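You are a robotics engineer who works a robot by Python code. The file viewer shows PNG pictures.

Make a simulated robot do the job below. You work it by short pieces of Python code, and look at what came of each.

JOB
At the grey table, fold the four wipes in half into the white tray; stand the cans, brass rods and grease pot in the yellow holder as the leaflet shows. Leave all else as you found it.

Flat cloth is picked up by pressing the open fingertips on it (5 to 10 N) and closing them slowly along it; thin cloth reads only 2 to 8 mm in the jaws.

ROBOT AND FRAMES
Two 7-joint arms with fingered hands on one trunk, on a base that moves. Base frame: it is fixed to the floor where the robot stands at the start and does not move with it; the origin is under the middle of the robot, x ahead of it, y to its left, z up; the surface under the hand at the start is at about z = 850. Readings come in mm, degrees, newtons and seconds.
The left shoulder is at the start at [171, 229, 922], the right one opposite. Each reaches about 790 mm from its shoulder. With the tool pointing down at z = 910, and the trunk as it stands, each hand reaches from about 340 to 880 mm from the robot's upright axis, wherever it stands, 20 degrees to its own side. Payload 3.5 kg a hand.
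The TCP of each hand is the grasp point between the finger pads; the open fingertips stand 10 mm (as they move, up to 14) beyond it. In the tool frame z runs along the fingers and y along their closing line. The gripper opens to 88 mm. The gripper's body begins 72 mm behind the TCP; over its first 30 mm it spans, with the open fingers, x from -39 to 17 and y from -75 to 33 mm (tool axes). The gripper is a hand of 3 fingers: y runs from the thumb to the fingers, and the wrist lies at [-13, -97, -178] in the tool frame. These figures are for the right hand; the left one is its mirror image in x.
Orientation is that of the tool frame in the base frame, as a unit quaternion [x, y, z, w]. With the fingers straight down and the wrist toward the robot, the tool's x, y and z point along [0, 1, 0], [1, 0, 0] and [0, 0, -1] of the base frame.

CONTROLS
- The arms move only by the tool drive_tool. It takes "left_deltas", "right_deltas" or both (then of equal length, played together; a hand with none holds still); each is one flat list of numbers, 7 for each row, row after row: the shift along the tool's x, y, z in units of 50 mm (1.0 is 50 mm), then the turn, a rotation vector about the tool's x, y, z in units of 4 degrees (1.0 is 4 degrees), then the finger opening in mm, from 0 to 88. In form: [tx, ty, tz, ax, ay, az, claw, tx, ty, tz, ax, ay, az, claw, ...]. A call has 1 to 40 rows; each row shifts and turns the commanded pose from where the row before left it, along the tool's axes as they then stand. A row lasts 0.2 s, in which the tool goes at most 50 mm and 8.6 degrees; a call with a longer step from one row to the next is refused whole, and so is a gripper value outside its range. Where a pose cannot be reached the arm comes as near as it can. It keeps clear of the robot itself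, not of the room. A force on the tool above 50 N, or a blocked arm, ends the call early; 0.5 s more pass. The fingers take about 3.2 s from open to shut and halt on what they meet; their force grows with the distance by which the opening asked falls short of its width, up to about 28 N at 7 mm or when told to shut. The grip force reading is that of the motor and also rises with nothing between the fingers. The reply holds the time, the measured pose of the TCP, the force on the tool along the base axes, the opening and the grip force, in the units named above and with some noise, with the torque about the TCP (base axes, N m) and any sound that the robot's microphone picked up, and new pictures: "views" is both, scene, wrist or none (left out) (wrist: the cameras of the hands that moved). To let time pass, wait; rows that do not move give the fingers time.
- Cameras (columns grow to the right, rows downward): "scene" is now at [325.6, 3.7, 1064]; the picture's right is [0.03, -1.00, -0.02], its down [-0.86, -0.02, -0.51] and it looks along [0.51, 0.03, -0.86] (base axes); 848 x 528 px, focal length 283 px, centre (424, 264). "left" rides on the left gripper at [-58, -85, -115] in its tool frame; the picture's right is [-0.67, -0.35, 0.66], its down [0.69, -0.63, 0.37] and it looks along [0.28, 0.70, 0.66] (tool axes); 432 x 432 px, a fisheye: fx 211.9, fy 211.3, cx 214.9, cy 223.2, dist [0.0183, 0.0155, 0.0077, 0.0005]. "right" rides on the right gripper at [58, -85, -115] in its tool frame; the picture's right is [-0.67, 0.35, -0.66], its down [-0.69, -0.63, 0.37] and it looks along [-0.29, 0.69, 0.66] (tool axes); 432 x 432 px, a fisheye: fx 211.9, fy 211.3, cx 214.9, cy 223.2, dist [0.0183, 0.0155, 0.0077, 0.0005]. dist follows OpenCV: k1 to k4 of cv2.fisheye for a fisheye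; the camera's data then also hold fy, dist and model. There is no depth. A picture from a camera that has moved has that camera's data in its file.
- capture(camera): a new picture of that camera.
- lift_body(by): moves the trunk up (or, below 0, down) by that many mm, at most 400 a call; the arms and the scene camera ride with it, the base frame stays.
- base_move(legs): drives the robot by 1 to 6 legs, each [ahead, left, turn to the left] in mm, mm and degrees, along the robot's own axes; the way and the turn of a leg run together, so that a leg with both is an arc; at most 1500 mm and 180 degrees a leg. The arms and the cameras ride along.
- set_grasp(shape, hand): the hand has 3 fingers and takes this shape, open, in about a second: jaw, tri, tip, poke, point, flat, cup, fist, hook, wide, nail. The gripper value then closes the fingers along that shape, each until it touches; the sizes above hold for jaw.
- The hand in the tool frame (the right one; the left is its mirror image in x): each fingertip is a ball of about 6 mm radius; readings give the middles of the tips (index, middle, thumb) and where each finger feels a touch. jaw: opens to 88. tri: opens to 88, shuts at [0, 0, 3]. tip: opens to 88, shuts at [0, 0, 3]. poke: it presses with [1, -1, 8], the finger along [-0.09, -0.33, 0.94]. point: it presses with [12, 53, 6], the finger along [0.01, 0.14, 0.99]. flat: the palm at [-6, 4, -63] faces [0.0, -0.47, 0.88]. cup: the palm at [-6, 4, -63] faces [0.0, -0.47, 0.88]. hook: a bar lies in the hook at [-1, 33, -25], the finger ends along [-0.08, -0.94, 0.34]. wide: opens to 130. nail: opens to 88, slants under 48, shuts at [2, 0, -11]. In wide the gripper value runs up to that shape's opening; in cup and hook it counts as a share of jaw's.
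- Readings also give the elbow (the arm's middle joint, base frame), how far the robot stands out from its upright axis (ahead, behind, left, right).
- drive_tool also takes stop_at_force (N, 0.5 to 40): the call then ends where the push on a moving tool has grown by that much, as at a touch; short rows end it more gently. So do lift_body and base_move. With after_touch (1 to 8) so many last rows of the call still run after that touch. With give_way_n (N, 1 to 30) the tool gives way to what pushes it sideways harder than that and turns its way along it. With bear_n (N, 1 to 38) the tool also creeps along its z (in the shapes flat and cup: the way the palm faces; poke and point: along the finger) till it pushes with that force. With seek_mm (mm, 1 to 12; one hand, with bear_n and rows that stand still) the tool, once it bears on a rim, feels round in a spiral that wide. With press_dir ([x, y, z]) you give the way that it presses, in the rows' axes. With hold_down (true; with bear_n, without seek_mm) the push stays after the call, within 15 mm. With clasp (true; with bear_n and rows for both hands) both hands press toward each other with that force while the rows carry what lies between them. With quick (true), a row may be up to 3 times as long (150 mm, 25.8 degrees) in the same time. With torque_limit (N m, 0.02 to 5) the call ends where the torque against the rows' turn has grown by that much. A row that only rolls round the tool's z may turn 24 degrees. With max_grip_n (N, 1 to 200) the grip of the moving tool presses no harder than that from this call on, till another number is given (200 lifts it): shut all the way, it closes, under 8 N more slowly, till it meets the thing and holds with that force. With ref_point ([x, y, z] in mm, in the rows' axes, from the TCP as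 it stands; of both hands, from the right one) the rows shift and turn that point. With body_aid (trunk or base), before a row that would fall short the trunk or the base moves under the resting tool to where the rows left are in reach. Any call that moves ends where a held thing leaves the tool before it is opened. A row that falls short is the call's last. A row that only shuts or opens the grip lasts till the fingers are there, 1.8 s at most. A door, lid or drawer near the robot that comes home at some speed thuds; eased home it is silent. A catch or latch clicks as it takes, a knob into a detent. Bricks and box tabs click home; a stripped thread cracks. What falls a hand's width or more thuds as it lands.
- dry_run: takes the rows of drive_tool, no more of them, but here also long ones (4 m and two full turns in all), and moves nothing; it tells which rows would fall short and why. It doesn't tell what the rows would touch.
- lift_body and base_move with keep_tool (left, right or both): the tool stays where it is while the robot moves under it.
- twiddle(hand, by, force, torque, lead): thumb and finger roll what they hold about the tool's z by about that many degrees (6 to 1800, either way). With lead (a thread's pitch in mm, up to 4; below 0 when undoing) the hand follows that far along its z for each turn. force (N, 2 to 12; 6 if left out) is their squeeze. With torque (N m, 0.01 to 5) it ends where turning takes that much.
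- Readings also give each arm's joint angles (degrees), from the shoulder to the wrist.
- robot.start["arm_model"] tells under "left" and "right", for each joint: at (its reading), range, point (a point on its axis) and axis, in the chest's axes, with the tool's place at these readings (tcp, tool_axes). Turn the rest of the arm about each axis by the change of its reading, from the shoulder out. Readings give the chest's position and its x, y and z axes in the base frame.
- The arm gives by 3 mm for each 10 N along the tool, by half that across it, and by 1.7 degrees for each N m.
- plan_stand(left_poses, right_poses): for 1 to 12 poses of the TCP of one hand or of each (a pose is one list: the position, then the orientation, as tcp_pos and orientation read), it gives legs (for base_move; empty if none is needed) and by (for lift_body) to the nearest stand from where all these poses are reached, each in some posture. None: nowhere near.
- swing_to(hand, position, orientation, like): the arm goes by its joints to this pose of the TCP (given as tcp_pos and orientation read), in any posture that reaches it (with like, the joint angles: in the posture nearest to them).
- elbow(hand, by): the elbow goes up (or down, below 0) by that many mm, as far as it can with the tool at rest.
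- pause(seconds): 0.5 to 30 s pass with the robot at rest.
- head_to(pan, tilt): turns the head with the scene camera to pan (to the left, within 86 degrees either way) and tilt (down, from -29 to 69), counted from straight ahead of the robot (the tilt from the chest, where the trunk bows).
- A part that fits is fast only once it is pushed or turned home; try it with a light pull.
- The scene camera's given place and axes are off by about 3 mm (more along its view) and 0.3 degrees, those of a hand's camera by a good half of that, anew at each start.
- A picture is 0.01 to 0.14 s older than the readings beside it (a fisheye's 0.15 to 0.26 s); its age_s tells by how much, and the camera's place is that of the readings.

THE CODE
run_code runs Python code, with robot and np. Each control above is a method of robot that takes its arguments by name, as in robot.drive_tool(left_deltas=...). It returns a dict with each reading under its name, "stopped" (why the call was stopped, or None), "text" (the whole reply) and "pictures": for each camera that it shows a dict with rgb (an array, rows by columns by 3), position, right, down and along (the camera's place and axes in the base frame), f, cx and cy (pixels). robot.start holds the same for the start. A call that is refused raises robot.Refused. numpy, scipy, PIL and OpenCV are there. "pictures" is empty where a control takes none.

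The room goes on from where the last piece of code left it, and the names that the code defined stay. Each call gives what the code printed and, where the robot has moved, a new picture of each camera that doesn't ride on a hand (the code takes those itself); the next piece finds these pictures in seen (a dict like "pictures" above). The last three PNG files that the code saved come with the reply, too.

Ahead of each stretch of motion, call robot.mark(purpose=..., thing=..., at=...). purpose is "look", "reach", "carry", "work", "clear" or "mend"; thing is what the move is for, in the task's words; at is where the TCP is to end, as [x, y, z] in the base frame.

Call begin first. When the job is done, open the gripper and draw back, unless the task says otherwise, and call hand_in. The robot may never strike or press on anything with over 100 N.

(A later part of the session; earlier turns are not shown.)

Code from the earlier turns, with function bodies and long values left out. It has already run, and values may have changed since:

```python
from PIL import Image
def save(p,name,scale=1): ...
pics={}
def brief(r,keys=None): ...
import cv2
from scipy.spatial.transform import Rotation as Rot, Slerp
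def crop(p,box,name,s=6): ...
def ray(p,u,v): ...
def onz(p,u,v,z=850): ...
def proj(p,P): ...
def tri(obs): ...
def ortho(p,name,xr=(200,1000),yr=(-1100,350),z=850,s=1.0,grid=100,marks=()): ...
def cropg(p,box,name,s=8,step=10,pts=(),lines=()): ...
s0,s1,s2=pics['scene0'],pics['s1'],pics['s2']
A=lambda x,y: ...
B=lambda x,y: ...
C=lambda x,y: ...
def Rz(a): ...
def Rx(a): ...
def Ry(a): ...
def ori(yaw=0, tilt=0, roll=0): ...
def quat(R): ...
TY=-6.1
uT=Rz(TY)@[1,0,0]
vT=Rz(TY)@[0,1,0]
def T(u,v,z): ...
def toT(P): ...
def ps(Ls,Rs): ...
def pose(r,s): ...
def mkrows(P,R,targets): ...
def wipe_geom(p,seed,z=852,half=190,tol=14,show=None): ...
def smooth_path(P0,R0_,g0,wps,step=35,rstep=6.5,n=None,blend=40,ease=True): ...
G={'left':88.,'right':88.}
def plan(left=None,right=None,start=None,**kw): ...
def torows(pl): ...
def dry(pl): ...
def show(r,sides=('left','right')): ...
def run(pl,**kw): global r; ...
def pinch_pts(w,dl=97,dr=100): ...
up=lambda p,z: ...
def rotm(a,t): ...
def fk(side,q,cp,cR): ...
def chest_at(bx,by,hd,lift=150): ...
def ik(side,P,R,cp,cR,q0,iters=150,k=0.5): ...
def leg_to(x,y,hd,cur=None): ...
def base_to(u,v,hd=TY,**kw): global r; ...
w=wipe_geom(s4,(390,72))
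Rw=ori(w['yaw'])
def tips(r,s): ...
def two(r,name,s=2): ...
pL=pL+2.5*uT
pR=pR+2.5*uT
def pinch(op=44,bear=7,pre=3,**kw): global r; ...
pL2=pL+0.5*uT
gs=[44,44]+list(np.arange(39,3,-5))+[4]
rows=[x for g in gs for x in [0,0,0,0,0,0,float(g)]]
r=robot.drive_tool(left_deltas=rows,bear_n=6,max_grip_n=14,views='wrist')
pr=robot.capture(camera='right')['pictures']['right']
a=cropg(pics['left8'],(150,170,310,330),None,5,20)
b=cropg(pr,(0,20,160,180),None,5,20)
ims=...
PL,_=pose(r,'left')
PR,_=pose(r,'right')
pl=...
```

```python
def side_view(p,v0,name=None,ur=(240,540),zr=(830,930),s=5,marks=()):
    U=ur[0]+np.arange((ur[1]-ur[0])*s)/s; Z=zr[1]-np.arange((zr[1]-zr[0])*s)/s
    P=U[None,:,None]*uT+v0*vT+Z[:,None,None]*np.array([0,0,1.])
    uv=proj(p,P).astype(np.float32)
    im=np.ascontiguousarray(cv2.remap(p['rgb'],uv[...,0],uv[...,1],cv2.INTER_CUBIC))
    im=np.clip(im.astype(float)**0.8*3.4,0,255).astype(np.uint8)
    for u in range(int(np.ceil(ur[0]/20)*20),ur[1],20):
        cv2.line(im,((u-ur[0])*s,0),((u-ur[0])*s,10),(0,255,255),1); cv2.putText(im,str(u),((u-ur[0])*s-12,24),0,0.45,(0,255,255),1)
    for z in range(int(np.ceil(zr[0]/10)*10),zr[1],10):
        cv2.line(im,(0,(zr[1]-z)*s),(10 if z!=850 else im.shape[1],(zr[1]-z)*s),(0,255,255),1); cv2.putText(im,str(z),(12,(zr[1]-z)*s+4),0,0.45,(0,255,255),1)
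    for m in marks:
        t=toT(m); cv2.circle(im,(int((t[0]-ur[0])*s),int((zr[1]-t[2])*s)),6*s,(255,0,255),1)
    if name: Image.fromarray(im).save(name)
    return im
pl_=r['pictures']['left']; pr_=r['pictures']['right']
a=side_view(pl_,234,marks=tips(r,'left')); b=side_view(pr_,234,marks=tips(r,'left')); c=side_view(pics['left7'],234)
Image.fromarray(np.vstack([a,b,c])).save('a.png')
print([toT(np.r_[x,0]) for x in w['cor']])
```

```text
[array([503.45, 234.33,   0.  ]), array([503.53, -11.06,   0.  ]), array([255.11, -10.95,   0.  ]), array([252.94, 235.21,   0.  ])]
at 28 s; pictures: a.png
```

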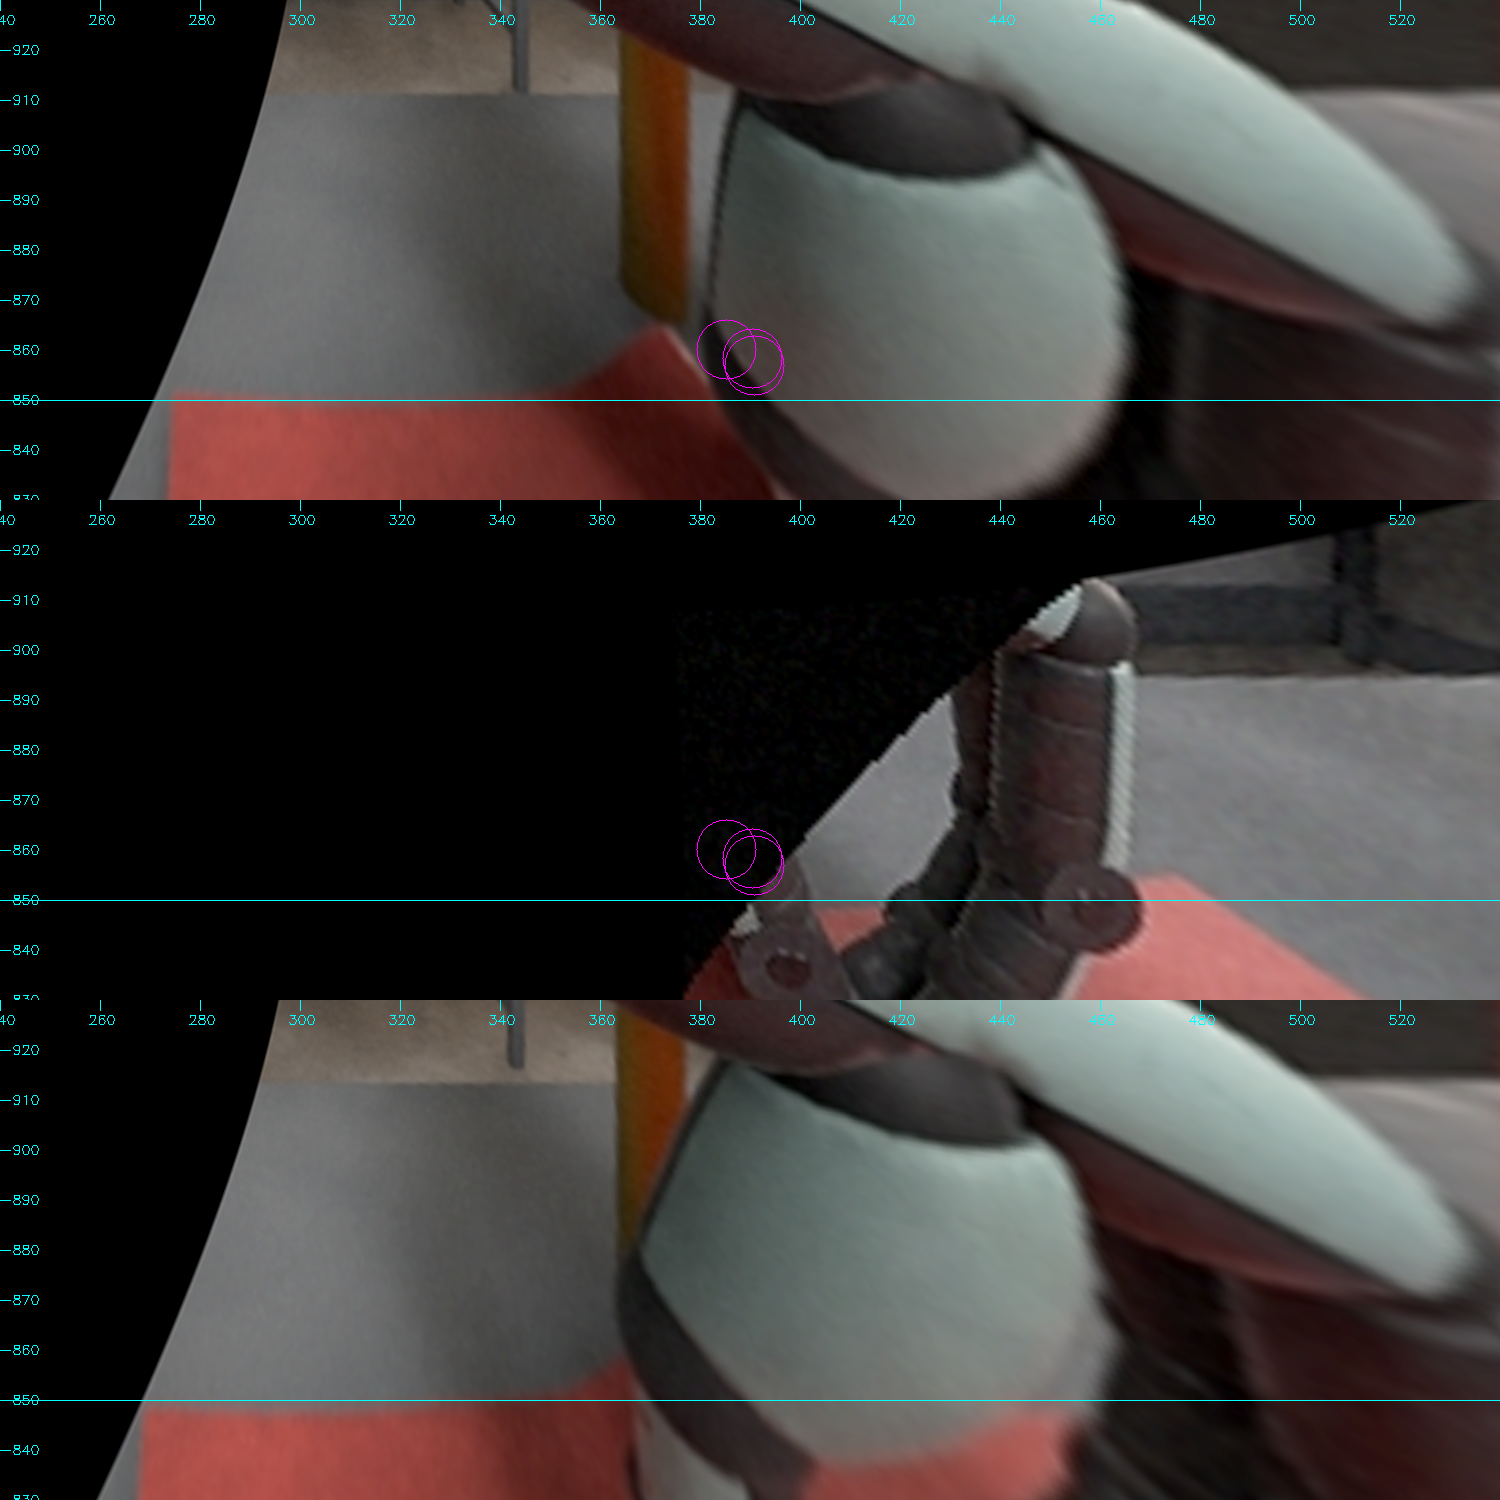

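```python
robot.mark(purpose="mend",thing="red wipe",at=T(377,203,880).tolist())
q=T(377,203,0)
pl={'left':[(up(pL2,870),Rw,4),(up(pL2,884),Rw,4),(up((pL2+q)/2,890),Rw,20),(up(q,890),Rw,54),(up(q,890),Rw,54)]}
run(pl,views='wrist'); show(r); print(r['left_fingertips'])
pl_=r['pictures']['left']; pr_=robot.capture(camera='right')['pictures']['right']
a=cropg(pl_,(150,170,310,360),None,5,20)
b=cropg(pr_,(0,20,160,210),None,5,20)
Image.fromarray(np.clip(np.hstack([a,b]).astype(float)**0.8*3.4,0,255).astype(np.uint8)).save('a.png')
ims=[ortho(p,None,xr=(220,600),yr=(-100,280),z=852,s=2,grid=50,marks=[tuple(x) for x in w['cor']]+[tuple(t[:2]) for t in tips(r,'left')]+[(408,209.5,6)]) for p in(pl_,pr_)]
Image.fromarray(np.hstack(ims)).save('c.png')
cropg(robot.capture(camera='scene')['pictures']['scene'],(310,180,520,320),'b.png',7,20)
```

```text
t 30.0 stopped None base [-59.9, 113.4, -5.8] chest [-22.9, 104.3, 1090.1] travel [-171.0, 284.0]
  left [396.4 162.1 890.3] T [376.93 203.31 890.3 ] z-axis [-0.  0. -1.] F [0.3, 2.8, 1.1] open 50.9 grip 0.0 elbow [329.0, 460.0, 1148.0] q [101.3, 58.8, -88.3, 134.4, 81.6, -98.1, 134.1]
  right [383.8 -32.8 861.6] T [385.11   8.17 861.6 ] z-axis [ 0.01 -0.   -1.  ] F [1.6, -0.9, -0.1] open 3.4 grip 28.0 elbow [260.0, -300.0, 1151.0] q [103.8, 55.6, -96.9, 131.7, -160.2, 91.9, -98.0]
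   left joints allow a turn about the tool's z of : [160.0, -30.0]
[[-5.4, 32.0, 3.0], [8.3, 33.4, 2.9], [-0.7, -32.8, 1.5]]
at 30 s; pictures: scene, a.png, c.png, b.png
```

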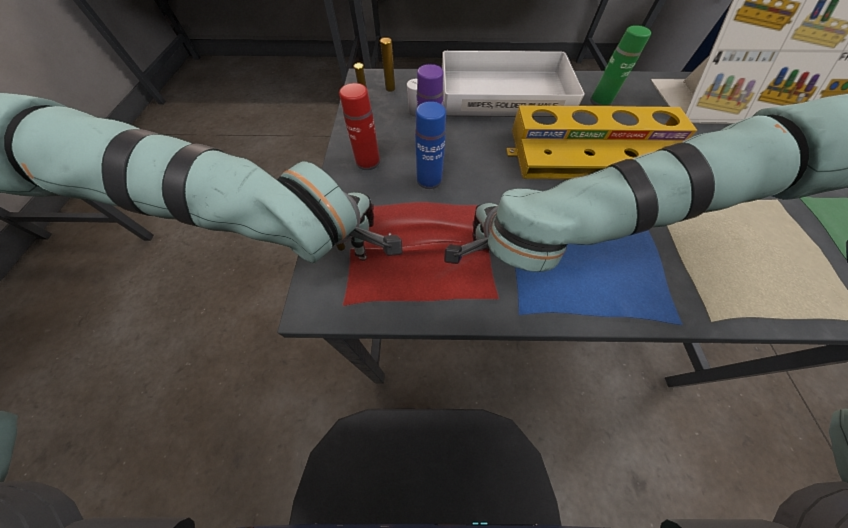

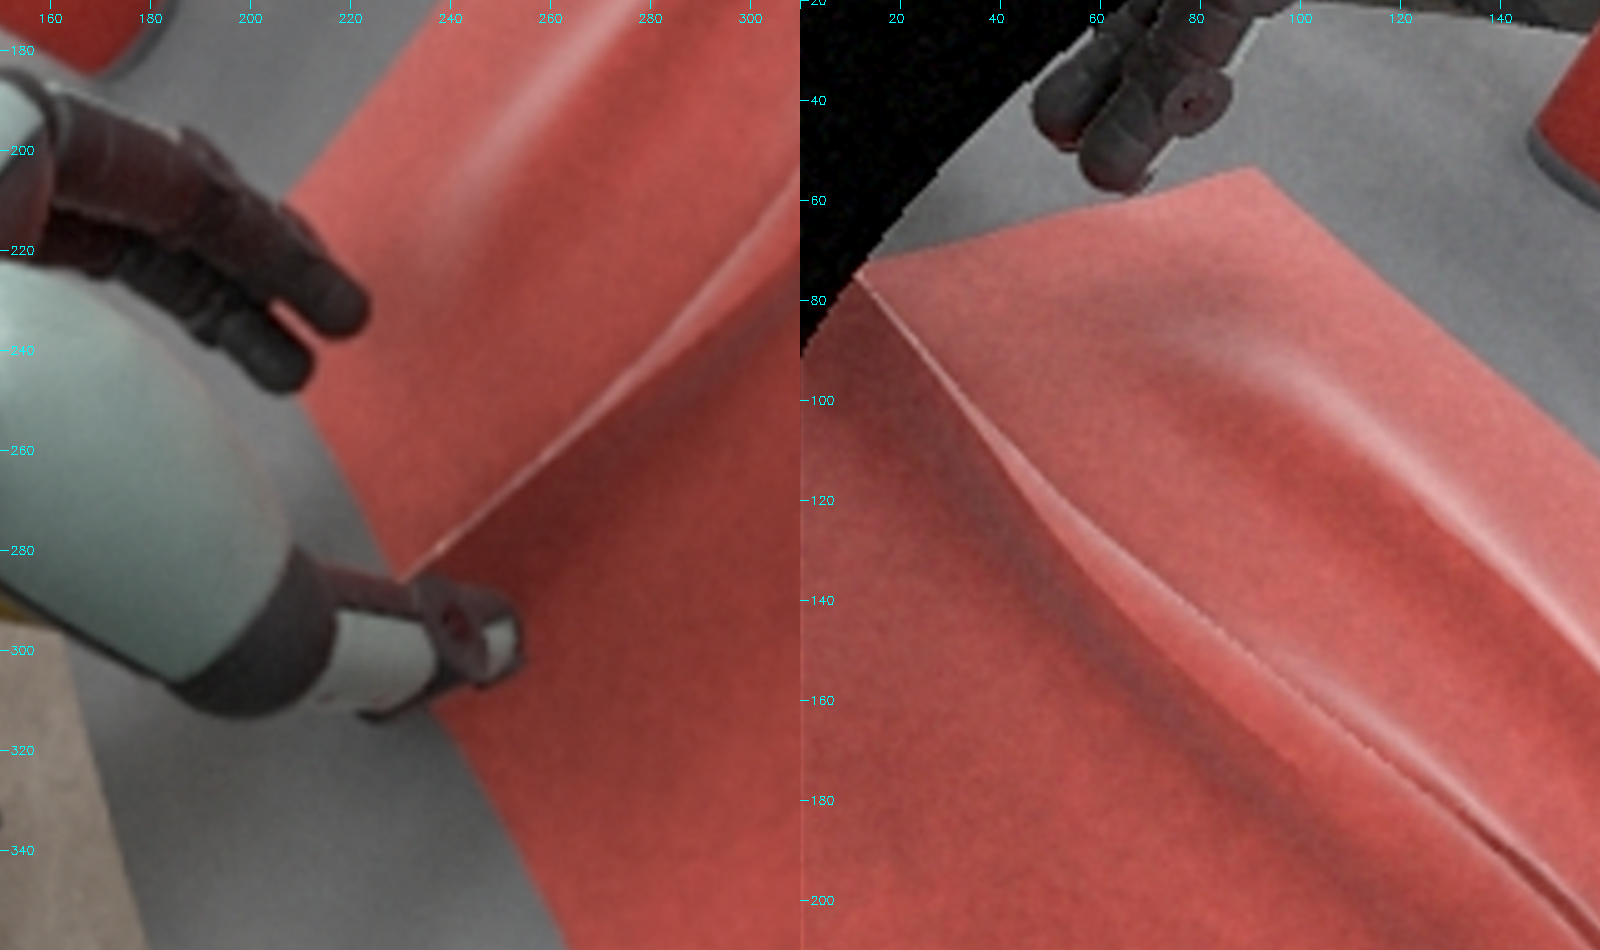

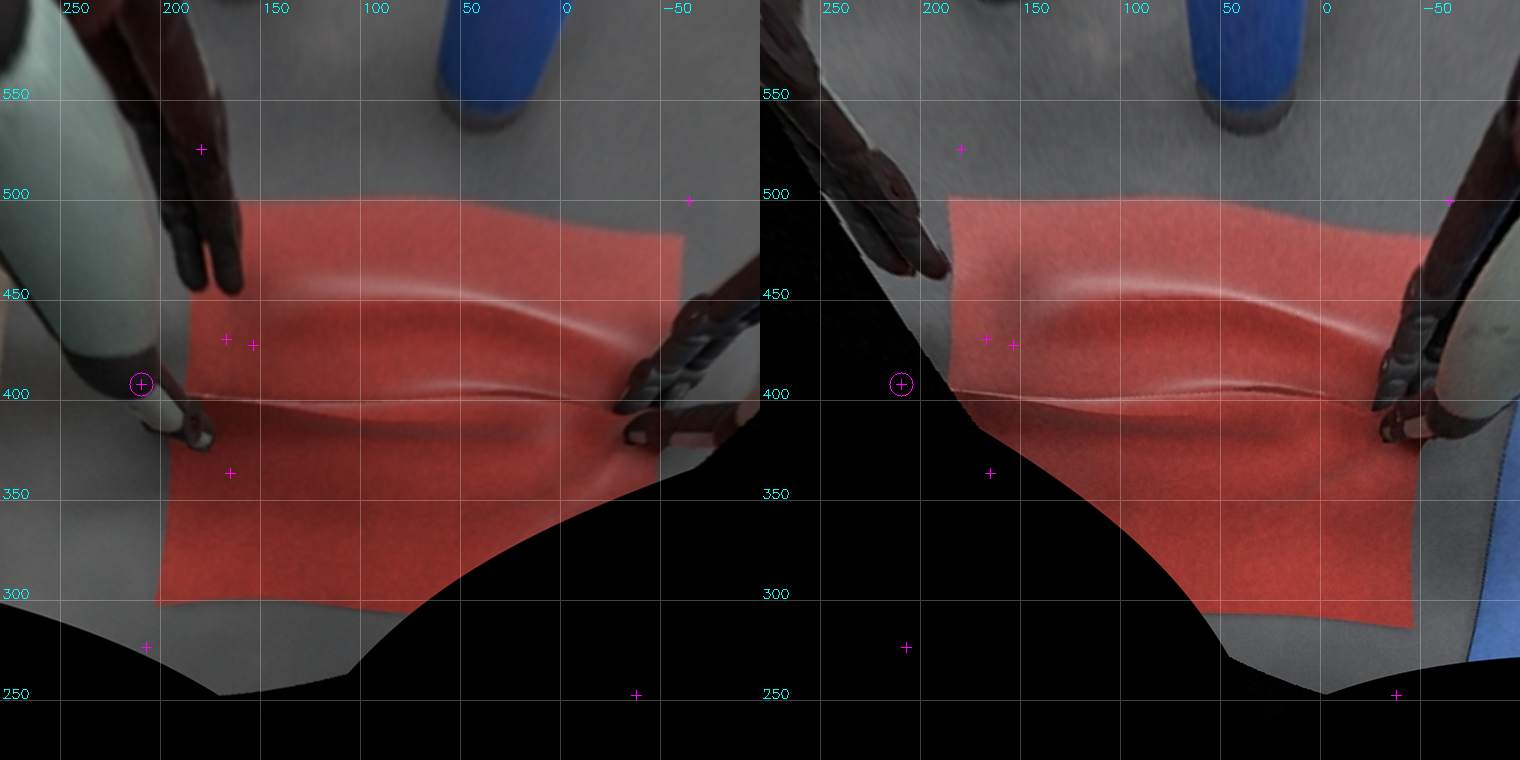

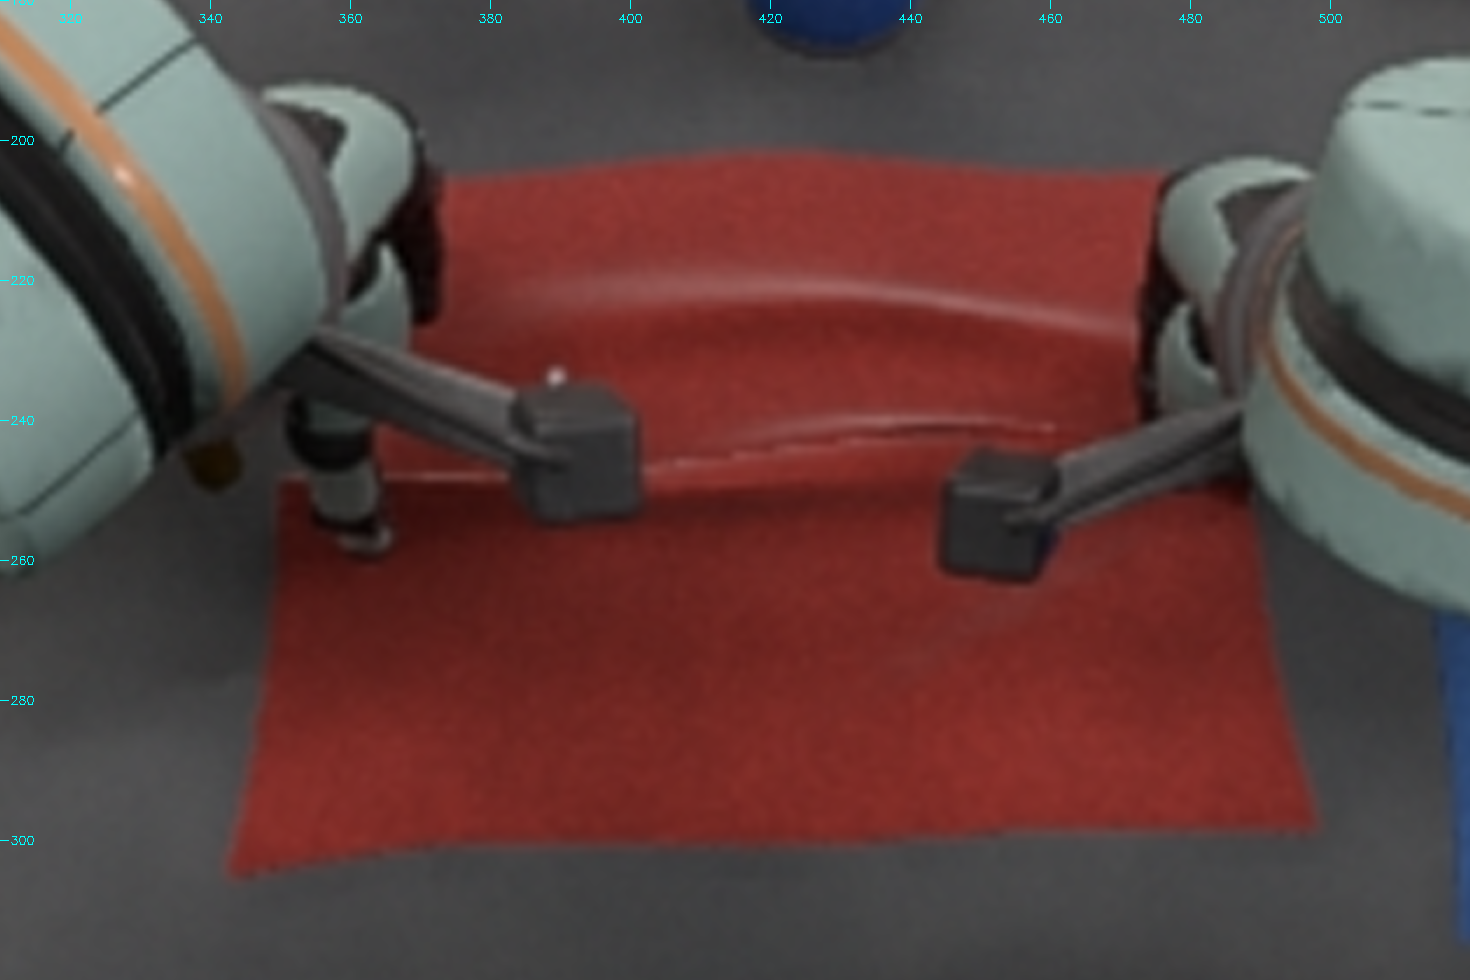

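```python
robot.mark(purpose="mend",thing="red wipe",at=T(379,202,860).tolist())
q=T(379,202,0)
run({'left':[(up(q,880),Rw,54),(up(q,870),Rw,54),(up(q,864),Rw,54)]})
gs=[54,54,54,60,67,74,81,88]
r=robot.drive_tool(left_deltas=[x for g in gs for x in [0,0,0,0,0,0,float(g)]],bear_n=7,views='wrist'); G['left']=88.
show(r); print(r['left_fingertips'])
def look2(name='c.png',xr=(220,600),yr=(-100,280),z=852,s=2,marks=()):
    ps_=[robot.capture(camera=c)['pictures'][c] for c in('left','right')]
    ims=[ortho(p,None,xr=xr,yr=yr,z=z,s=s,grid=50,marks=list(marks)+[tuple(t[:2]) for t in tips(r,'left')+tips(r,'right')]) for p in ps_]
    Image.fromarray(np.hstack(ims)).save(name); return ps_
ps_=look2(marks=[tuple(x) for x in w['cor']]+[(408,209.5,6)])
```

```text
t 34.9 stopped None base [-59.9, 113.4, -5.8] chest [-23.2, 104.3, 1090.1] travel [-171.0, 284.0]
  left [399.7 159.8 858.9] T [380.46 201.37 858.9 ] z-axis [ 0.01 -0.   -1.  ] F [3.6, 2.3, 8.3] open 85.4 grip 0.0 elbow [334.0, 455.0, 1122.0] q [96.6, 56.4, -90.1, 132.8, 74.7, -97.9, 136.1]
  right [383.7 -32.8 861.6] T [385.01   8.16 861.6 ] z-axis [ 0.01 -0.   -1.  ] F [0.5, -0.2, -1.0] open 3.4 grip 27.8 elbow [260.0, -300.0, 1150.0] q [103.7, 55.6, -96.9, 131.7, -160.2, 91.9, -98.0]
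   left_mean force : [0.03, 2.72, 5.85]
   right_mean force : [1.29, -0.57, -0.61]
   left joints allow a turn about the tool's z of : [60.0, -30.0]
[[-5.7, 49.5, 2.0], [9.4, 53.0, 3.1], [1.0, -50.8, 0.7]]
at 35 s; pictures: scene, c.png
```

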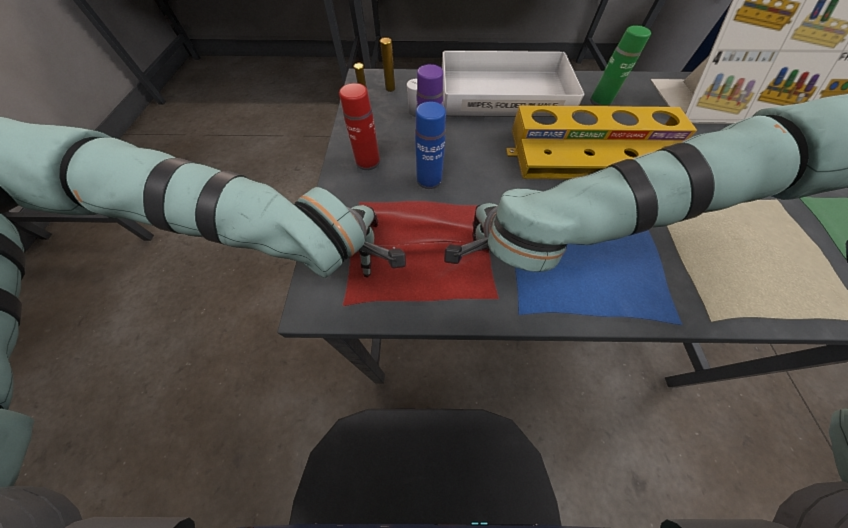

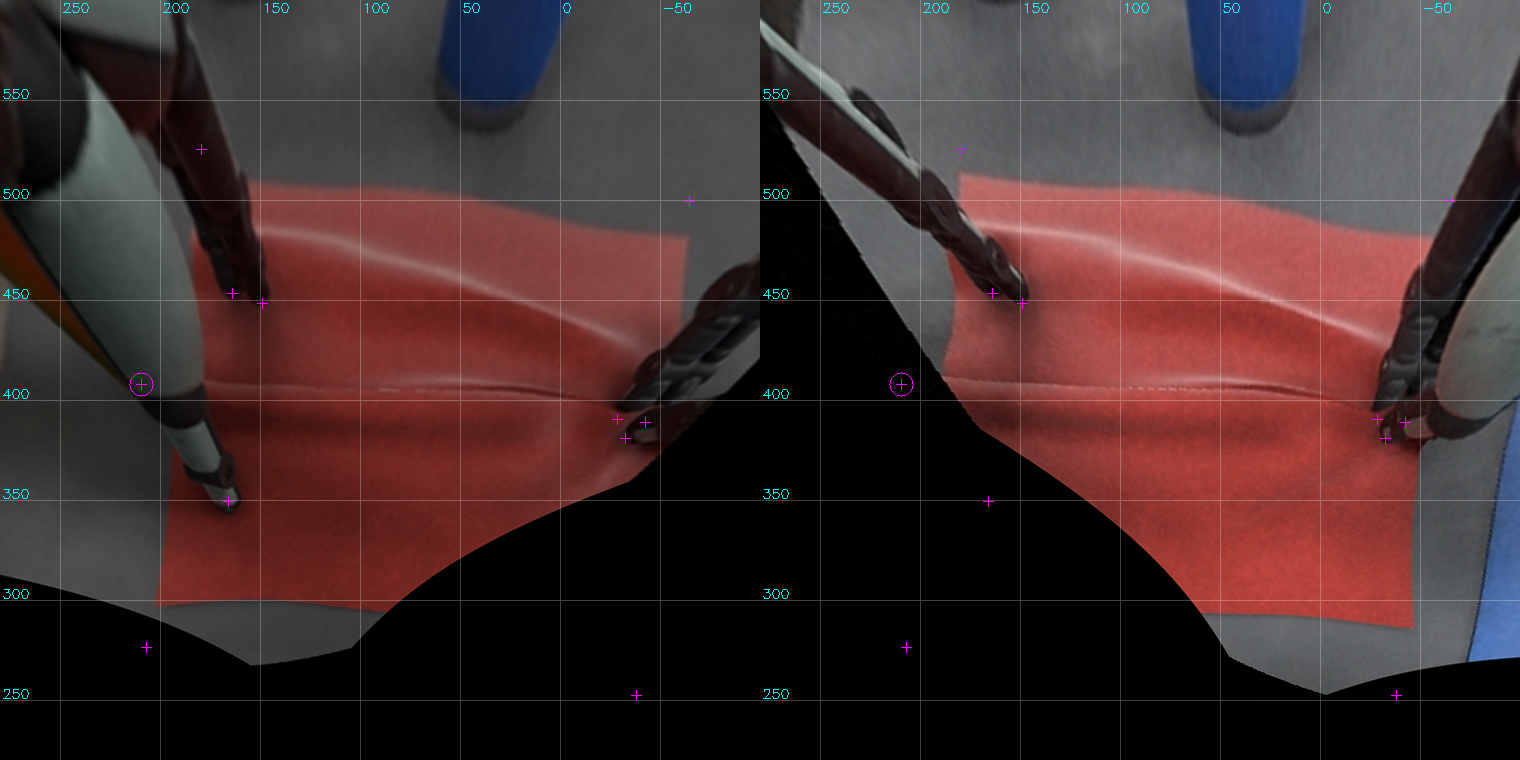

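```python
print(r['text'])
Pr=np.array([470.4,-146.8,1320.6]); Rr=Rot.from_quat([0.707,0.707,-0.003,-0.001]).as_matrix()
Pl=np.array([495.5,266.1,1368.8]); Rl=Rot.from_quat([0.707,0.707,-0.002,0.001]).as_matrix()
L=[[Pr+Rr@np.array([x,y,z]) for x,y in((-39,-75),(-39,33),(17,33),(17,-75),(-39,-75))] for z in(-72,-102)]+[[Pr+Rr@np.array([x,0,z]) for z in (0,-102)] for x in(-24,-39)]
a=cropg(s1,(520,0,740,200),None,4,20,lines=L)
L=[[Pl+Rl@np.array([-x,y,z]) for x,y in((-39,-75),(-39,33),(17,33),(17,-75),(-39,-75))] for z in(-72,-102)]+[[Pl+Rl@np.array([-x,0,z]) for z in (0,-102)] for x in(-24,-39)]
b=cropg(s1,(80,0,280,200),None,4,20,lines=L)
Image.fromarray(np.clip(np.hstack([b,a]).astype(float)**0.8*3.4,0,255).astype(np.uint8)).save('a.png')
a=cropg(ps_[0],(150,170,310,360),None,5,20)
b=cropg(ps_[1],(0,20,160,210),None,5,20)
Image.fromarray(np.clip(np.hstack([a,b]).astype(float)**0.8*3.4,0,255).astype(np.uint8)).save('b.png')
```

```text
clock: 34.9
left_tcp_pos: [399.7, 159.8, 858.9]
left_orientation: [0.741, 0.671, 0.003, 0.005]
left_contact_force: [3.6, 2.3, 8.3]
left_mean force: [0.03, 2.72, 5.85]
left_torque: [-0.23, 0.04, 0.02]
left_opening: 85.4
left_finger_force: 0.0
left_shape: jaw
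left_fingertips: [[-5.7, 49.5, 2.0], [9.4, 53.0, 3.1], [1.0, -50.8, 0.7]]
left_joint angles: [96.6, 56.4, -90.1, 132.8, 74.7, -97.9, 136.1]
left_elbow: [334.0, 455.0, 1122.0]
right_tcp_pos: [383.7, -32.8, 861.6]
right_orientation: [0.742, 0.67, 0.002, 0.002]
right_contact_force: [0.5, -0.2, -1.0]
right_mean force: [1.29, -0.57, -0.61]
right_torque: [0.25, -0.03, -0.05]
right_opening: 3.4
right_finger_force: 27.8
right_shape: jaw
right_fingertips: [[4.9, 6.3, 3.1], [-8.9, 6.1, 3.4], [-0.2, -2.9, 0.0]]
right_joint angles: [103.7, 55.6, -96.9, 131.7, -160.2, 91.9, -98.0]
right_elbow: [260.0, -300.0, 1150.0]
left joints allow a turn about the tool's z of: [60.0, -30.0]
trunk travel left (down, up): [-171.0, 284.0]
robot x, y, heading: [-59.9, 113.4, -5.8]
stands out: [520.0, 260.0, 460.0, 440.0]
chest position: [-23.2, 104.3, 1090.1]
chest axes: [[0.9717, -0.0995, -0.2145], [0.1018, 0.9948, 0.0], [0.2134, -0.0219, 0.9767]]
head pan, tilt: [0.0, 47.9]
at 35 s; pictures: a.png, b.png
```

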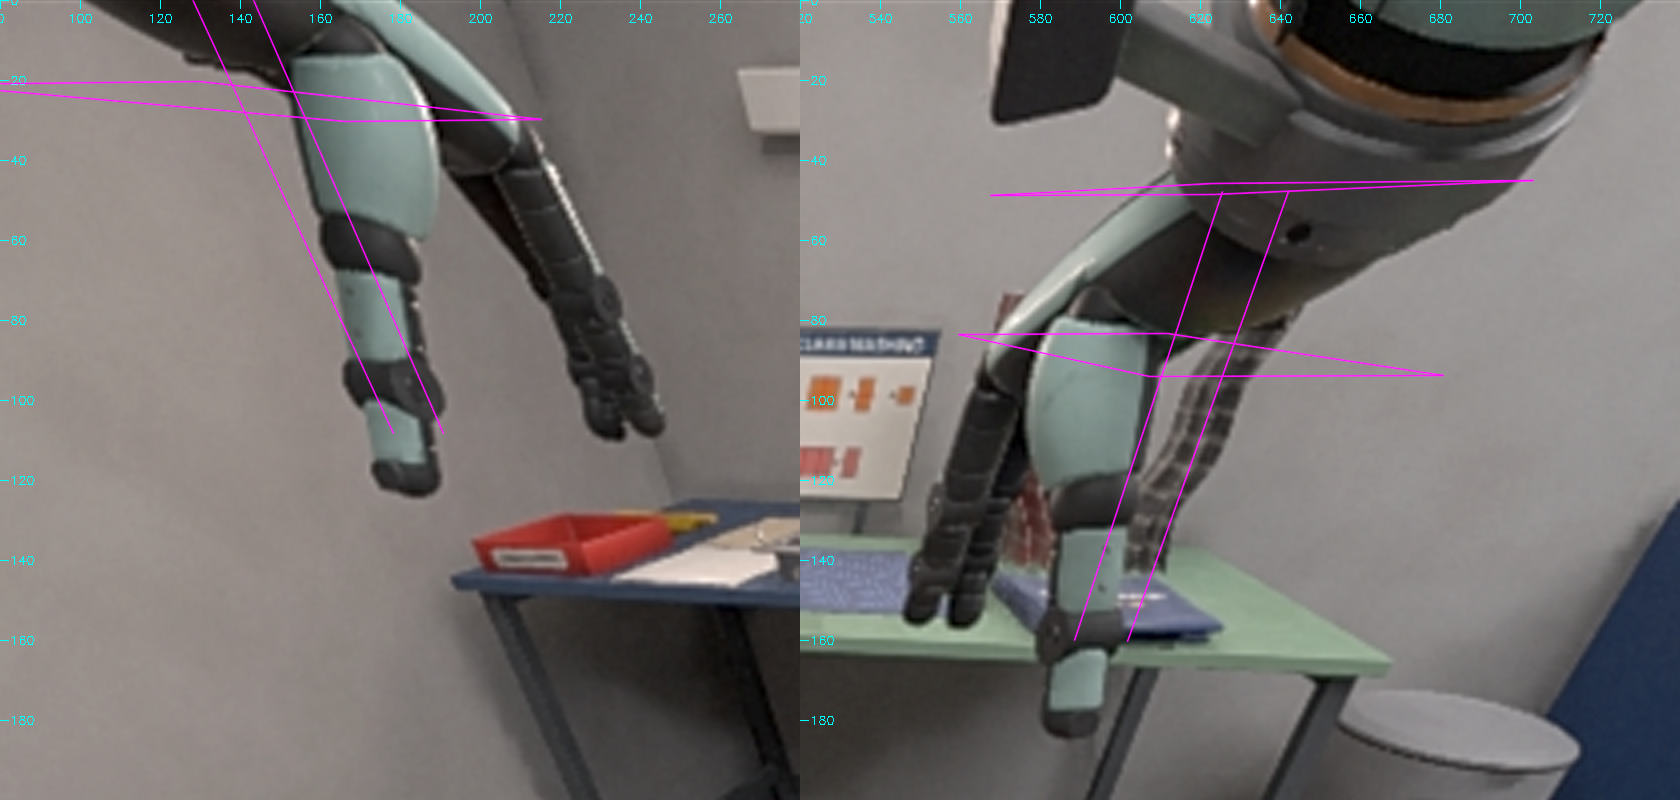

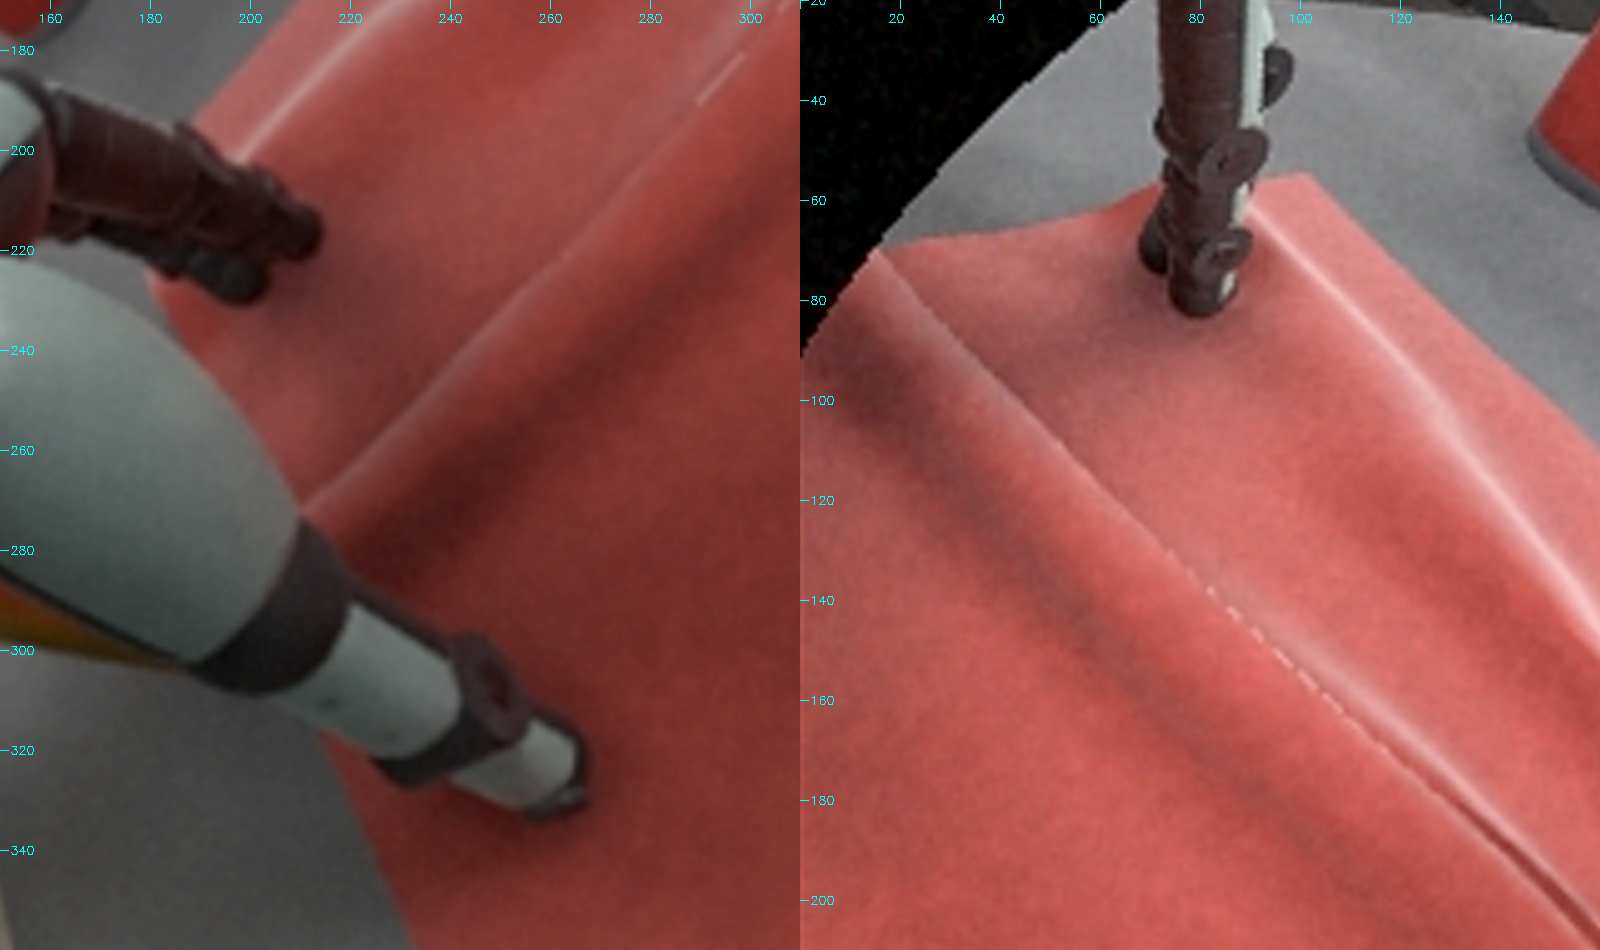

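```python
q2=T(384,212,0); Rt=ori(TY,2.0)
robot.mark(purpose="mend",thing="red wipe",at=up(q2,860).tolist())
run({'left':[(up(q,868),Rw,88),(up(q,878),Rw,88),(up((q+q2)/2,882),Rt,70),(up(q2,882),Rt,48),(up(q2,882),Rt,48),(up(q2,873),Rt,48),(up(q2,865),Rt,48)]})
show(r,['left'])
gs=[48,48,48,43,38,33,28,23,18]
r=robot.drive_tool(left_deltas=[x for g in gs for x in [0,0,0,0,0,0,float(g)]],bear_n=9); G['left']=18.
show(r); print(r['left_fingertips'])
ps_=look2(marks=[tuple(x) for x in w['cor']]+[(408,209.5,6)])
a=cropg(ps_[0],(150,170,310,360),None,5,20)
b=cropg(ps_[1],(0,20,160,210),None,5,20)
Image.fromarray(np.clip(np.hstack([a,b]).astype(float)**0.8*3.4,0,255).astype(np.uint8)).save('b.png')
```

```text
t 37.0 stopped None base [-59.9, 113.4, -5.8] chest [-22.9, 104.4, 1090.1] travel [-171.0, 284.0]
  left [403.1 170.9 862.4] T [382.66 212.77 862.4 ] z-axis [ 0.02 -0.01 -1.  ] F [-1.0, 1.5, 2.6] open 48.2 grip 0.1 elbow [327.0, 469.0, 1123.0] q [95.8, 59.2, -89.5, 134.1, 73.1, -96.7, 133.8]
   left joints allow a turn about the tool's z of : [60.0, -30.0]
t 39.9 stopped None base [-59.9, 113.3, -5.8] chest [-23.3, 104.1, 1090.1] travel [-171.0, 284.0]
  left [404.  169.4 858.9] T [383.71 211.37 858.9 ] z-axis [ 0.03 -0.01 -1.  ] F [0.1, 1.5, 8.1] open 15.6 grip 4.4 elbow [328.0, 468.0, 1120.0] q [95.2, 58.7, -89.7, 133.7, 72.1, -96.8, 134.0]
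  right [383.6 -33.1 861.4] T [384.95   7.85 861.4 ] z-axis [ 0.  0. -1.] F [0.3, 0.6, -0.6] open 3.4 grip 28.1 elbow [260.0, -300.0, 1150.0] q [103.7, 55.6, -96.9, 131.7, -160.3, 91.9, -98.0]
   left_mean force : [-0.89, 1.96, 6.92]
   right_mean force : [0.12, 0.04, -0.71]
   left joints allow a turn about the tool's z of : [60.0, -30.0]
[[-4.9, 8.8, 1.6], [10.2, 15.9, 2.1], [-0.4, -5.2, 0.3]]
at 40 s; pictures: scene, c.png, b.png
```

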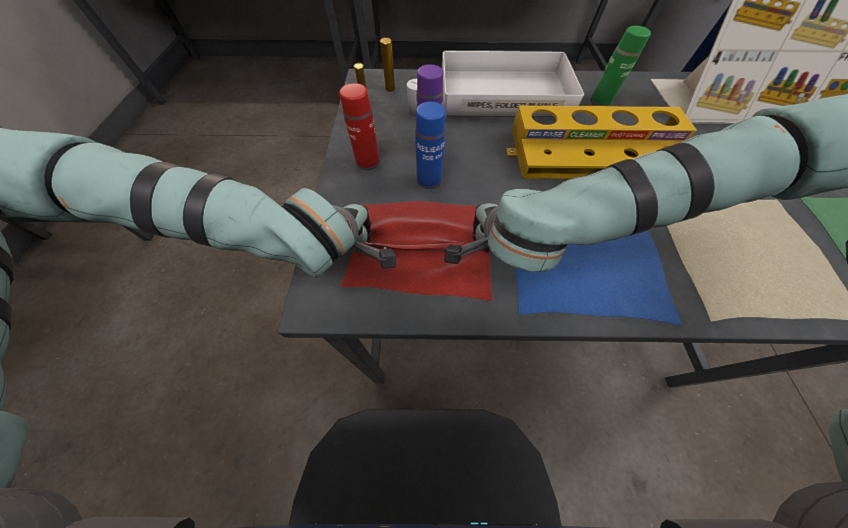

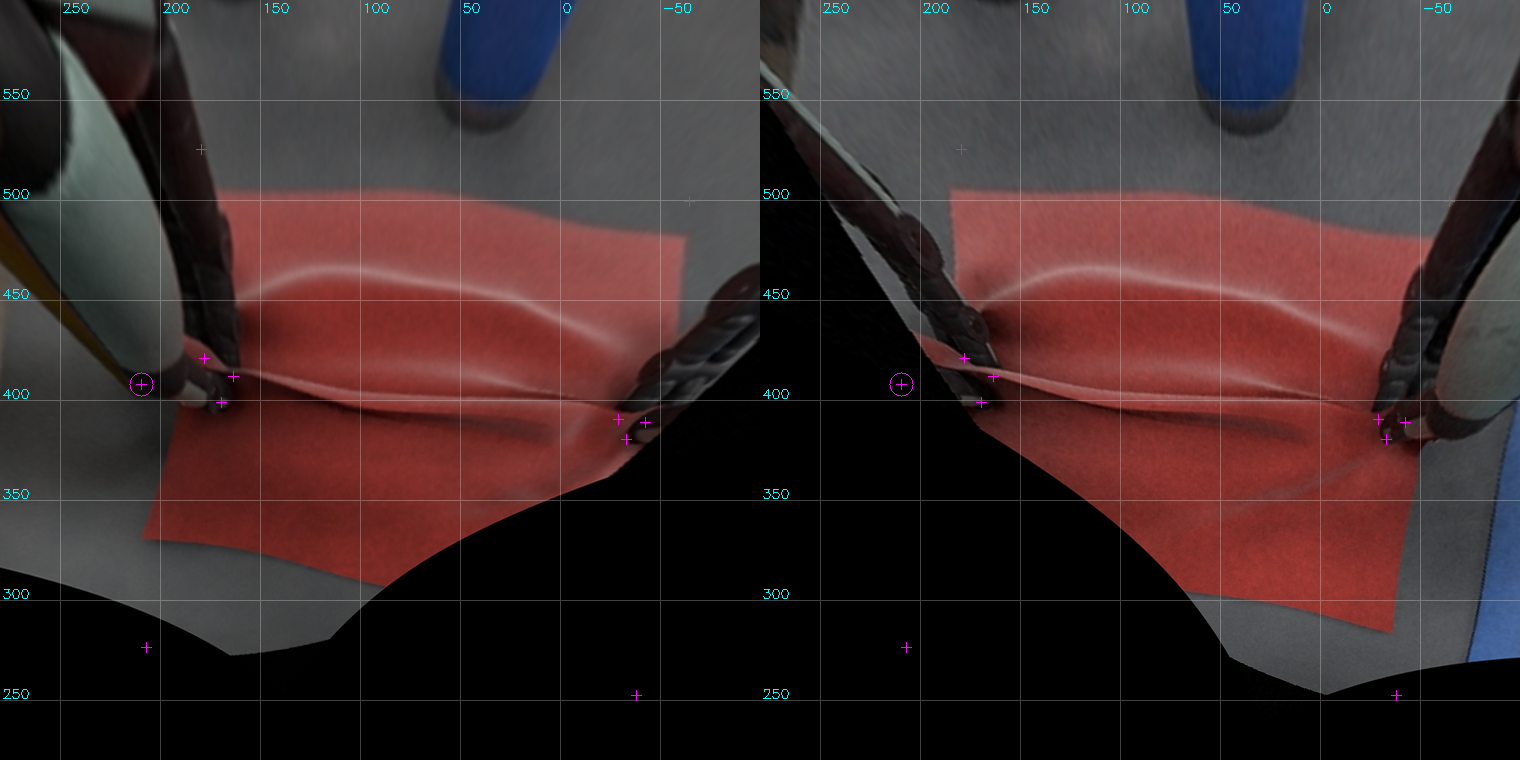

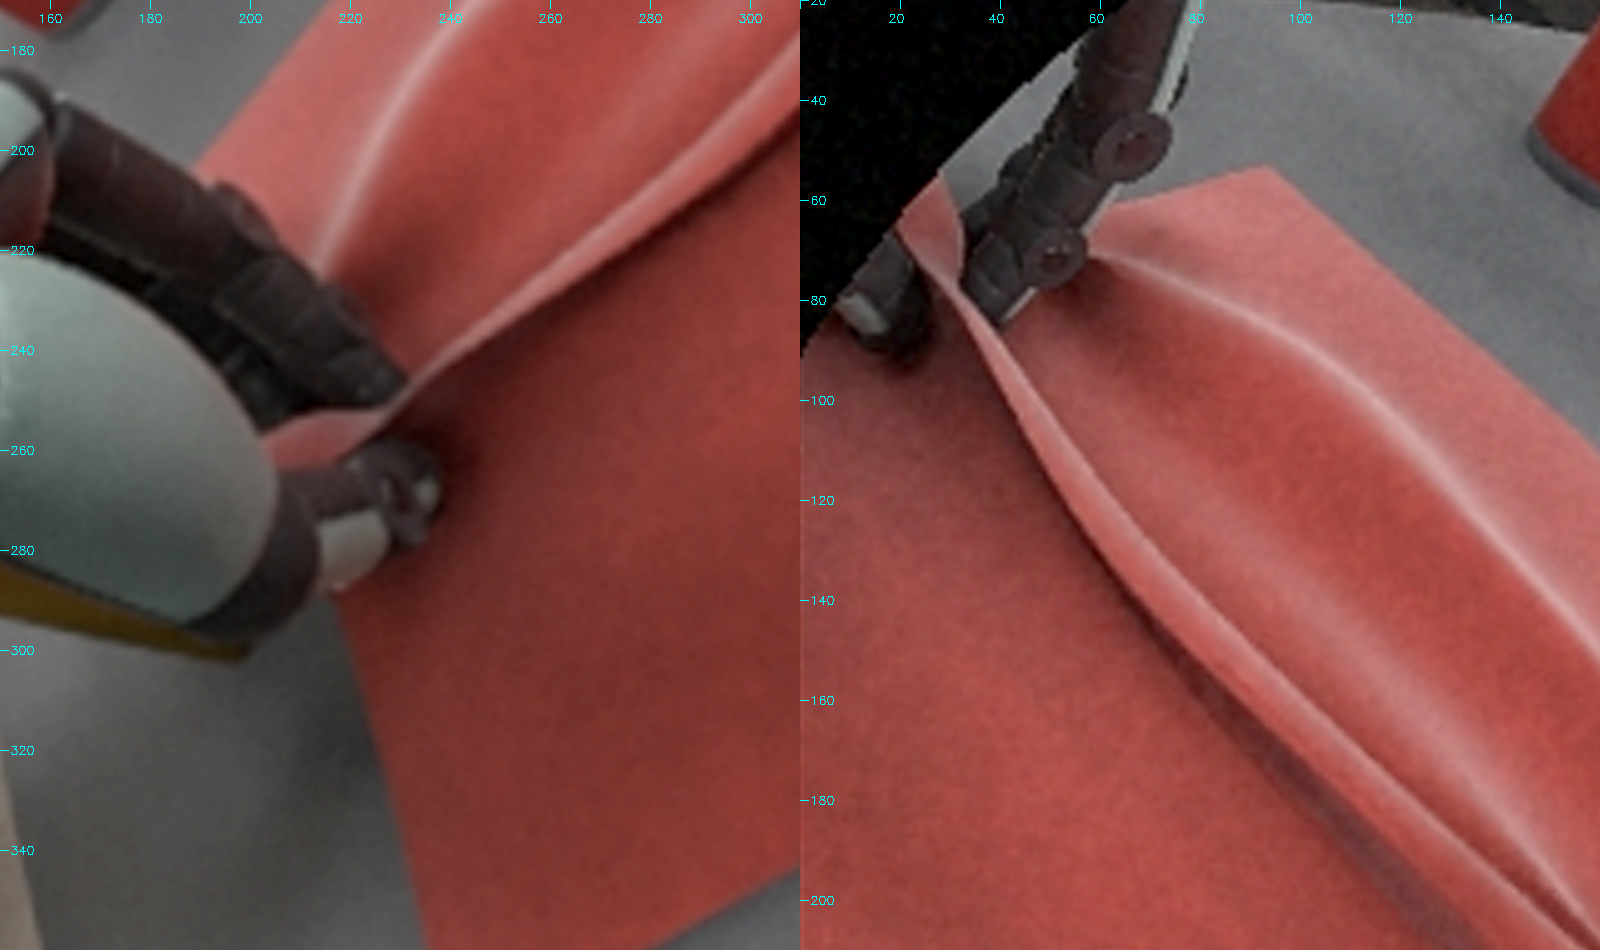

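```python
gs=[13,8,3,0,0]
r=robot.drive_tool(left_deltas=[x for g in gs for x in [0,0,0,0,0,0,float(g)]],bear_n=6); G['left']=0.
show(r); print(r['left_fingertips'])
if r['stopped'] is None and r['left_finger_force']>5:
    robot.mark(purpose="work",thing="red wipe",at=T(384,200,900).tolist())
    PL,RL=pose(r,'left'); PR,RR=pose(r,'right')
    prof=((863,0),(870,2),(880,5),(890,8),(897,10))
    pl={'left':[(up(PL,z)-vT*d,RL,0) for z,d in prof],'right':[(up(PR,z)-vT*d,RR,0) for z,d in prof]}
    run(pl,views='both'); show(r); print(r['left_fingertips'],r['right_fingertips'])
    two(r,'h.png')
```

```text
t 42.0 stopped None base [-59.9, 113.4, -5.8] chest [-23.6, 104.2, 1090.1] travel [-171.0, 284.0]
  left [403.5 169.9 859.3] T [383.16 211.82 859.3 ] z-axis [ 0.03 -0.01 -1.  ] F [0.5, 2.1, 8.2] open 9.6 grip 13.6 elbow [328.0, 468.0, 1120.0] q [95.2, 58.8, -89.6, 133.8, 72.2, -96.7, 134.0]
  right [383.5 -32.9 861.3] T [384.82   8.04 861.3 ] z-axis [ 0.  0. -1.] F [0.5, 0.7, -0.8] open 3.4 grip 27.9 elbow [260.0, -300.0, 1150.0] q [103.7, 55.6, -96.9, 131.6, -160.3, 91.8, -98.0]
   left_mean force : [-0.21, 1.09, 6.55]
   right_mean force : [0.41, 0.72, -0.62]
   left joints allow a turn about the tool's z of : [60.0, -30.0]
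[[-4.9, 6.8, 1.5], [8.9, 11.1, 2.7], [-0.4, -5.2, 0.3]]
t 43.6 stopped None base [-59.9, 113.4, -5.8] chest [-23.1, 104.2, 1090.1] travel [-171.0, 284.0]
  left [401.7 160.2 894.8] T [382.4  201.98 894.8 ] z-axis [ 0.02 -0.01 -1.  ] F [1.2, 1.4, 0.2] open 6.7 grip 13.9 elbow [328.0, 461.0, 1146.0] q [100.7, 59.0, -87.2, 134.3, 80.5, -98.6, 134.0]
  right [382.5 -42.8 896.8] T [384.88  -1.91 896.8 ] z-axis [ 0.  0. -1.] F [0.9, 1.0, -2.9] open 3.4 grip 27.8 elbow [244.0, -313.0, 1173.0] q [107.5, 60.2, -94.3, 133.8, -154.2, 91.7, -101.5]
   left joints allow a turn about the tool's z of : [160.0, -30.0]
   right joints allow a turn about the tool's z of : [320.0, -60.0]
[[-6.0, 7.6, 3.1], [8.8, 8.9, 2.4], [-0.8, -3.9, 1.2]] [[4.9, 6.3, 3.1], [-8.9, 6.1, 3.4], [-0.2, -2.9, 0.0]]
at 44 s; pictures: scene, h.png
```

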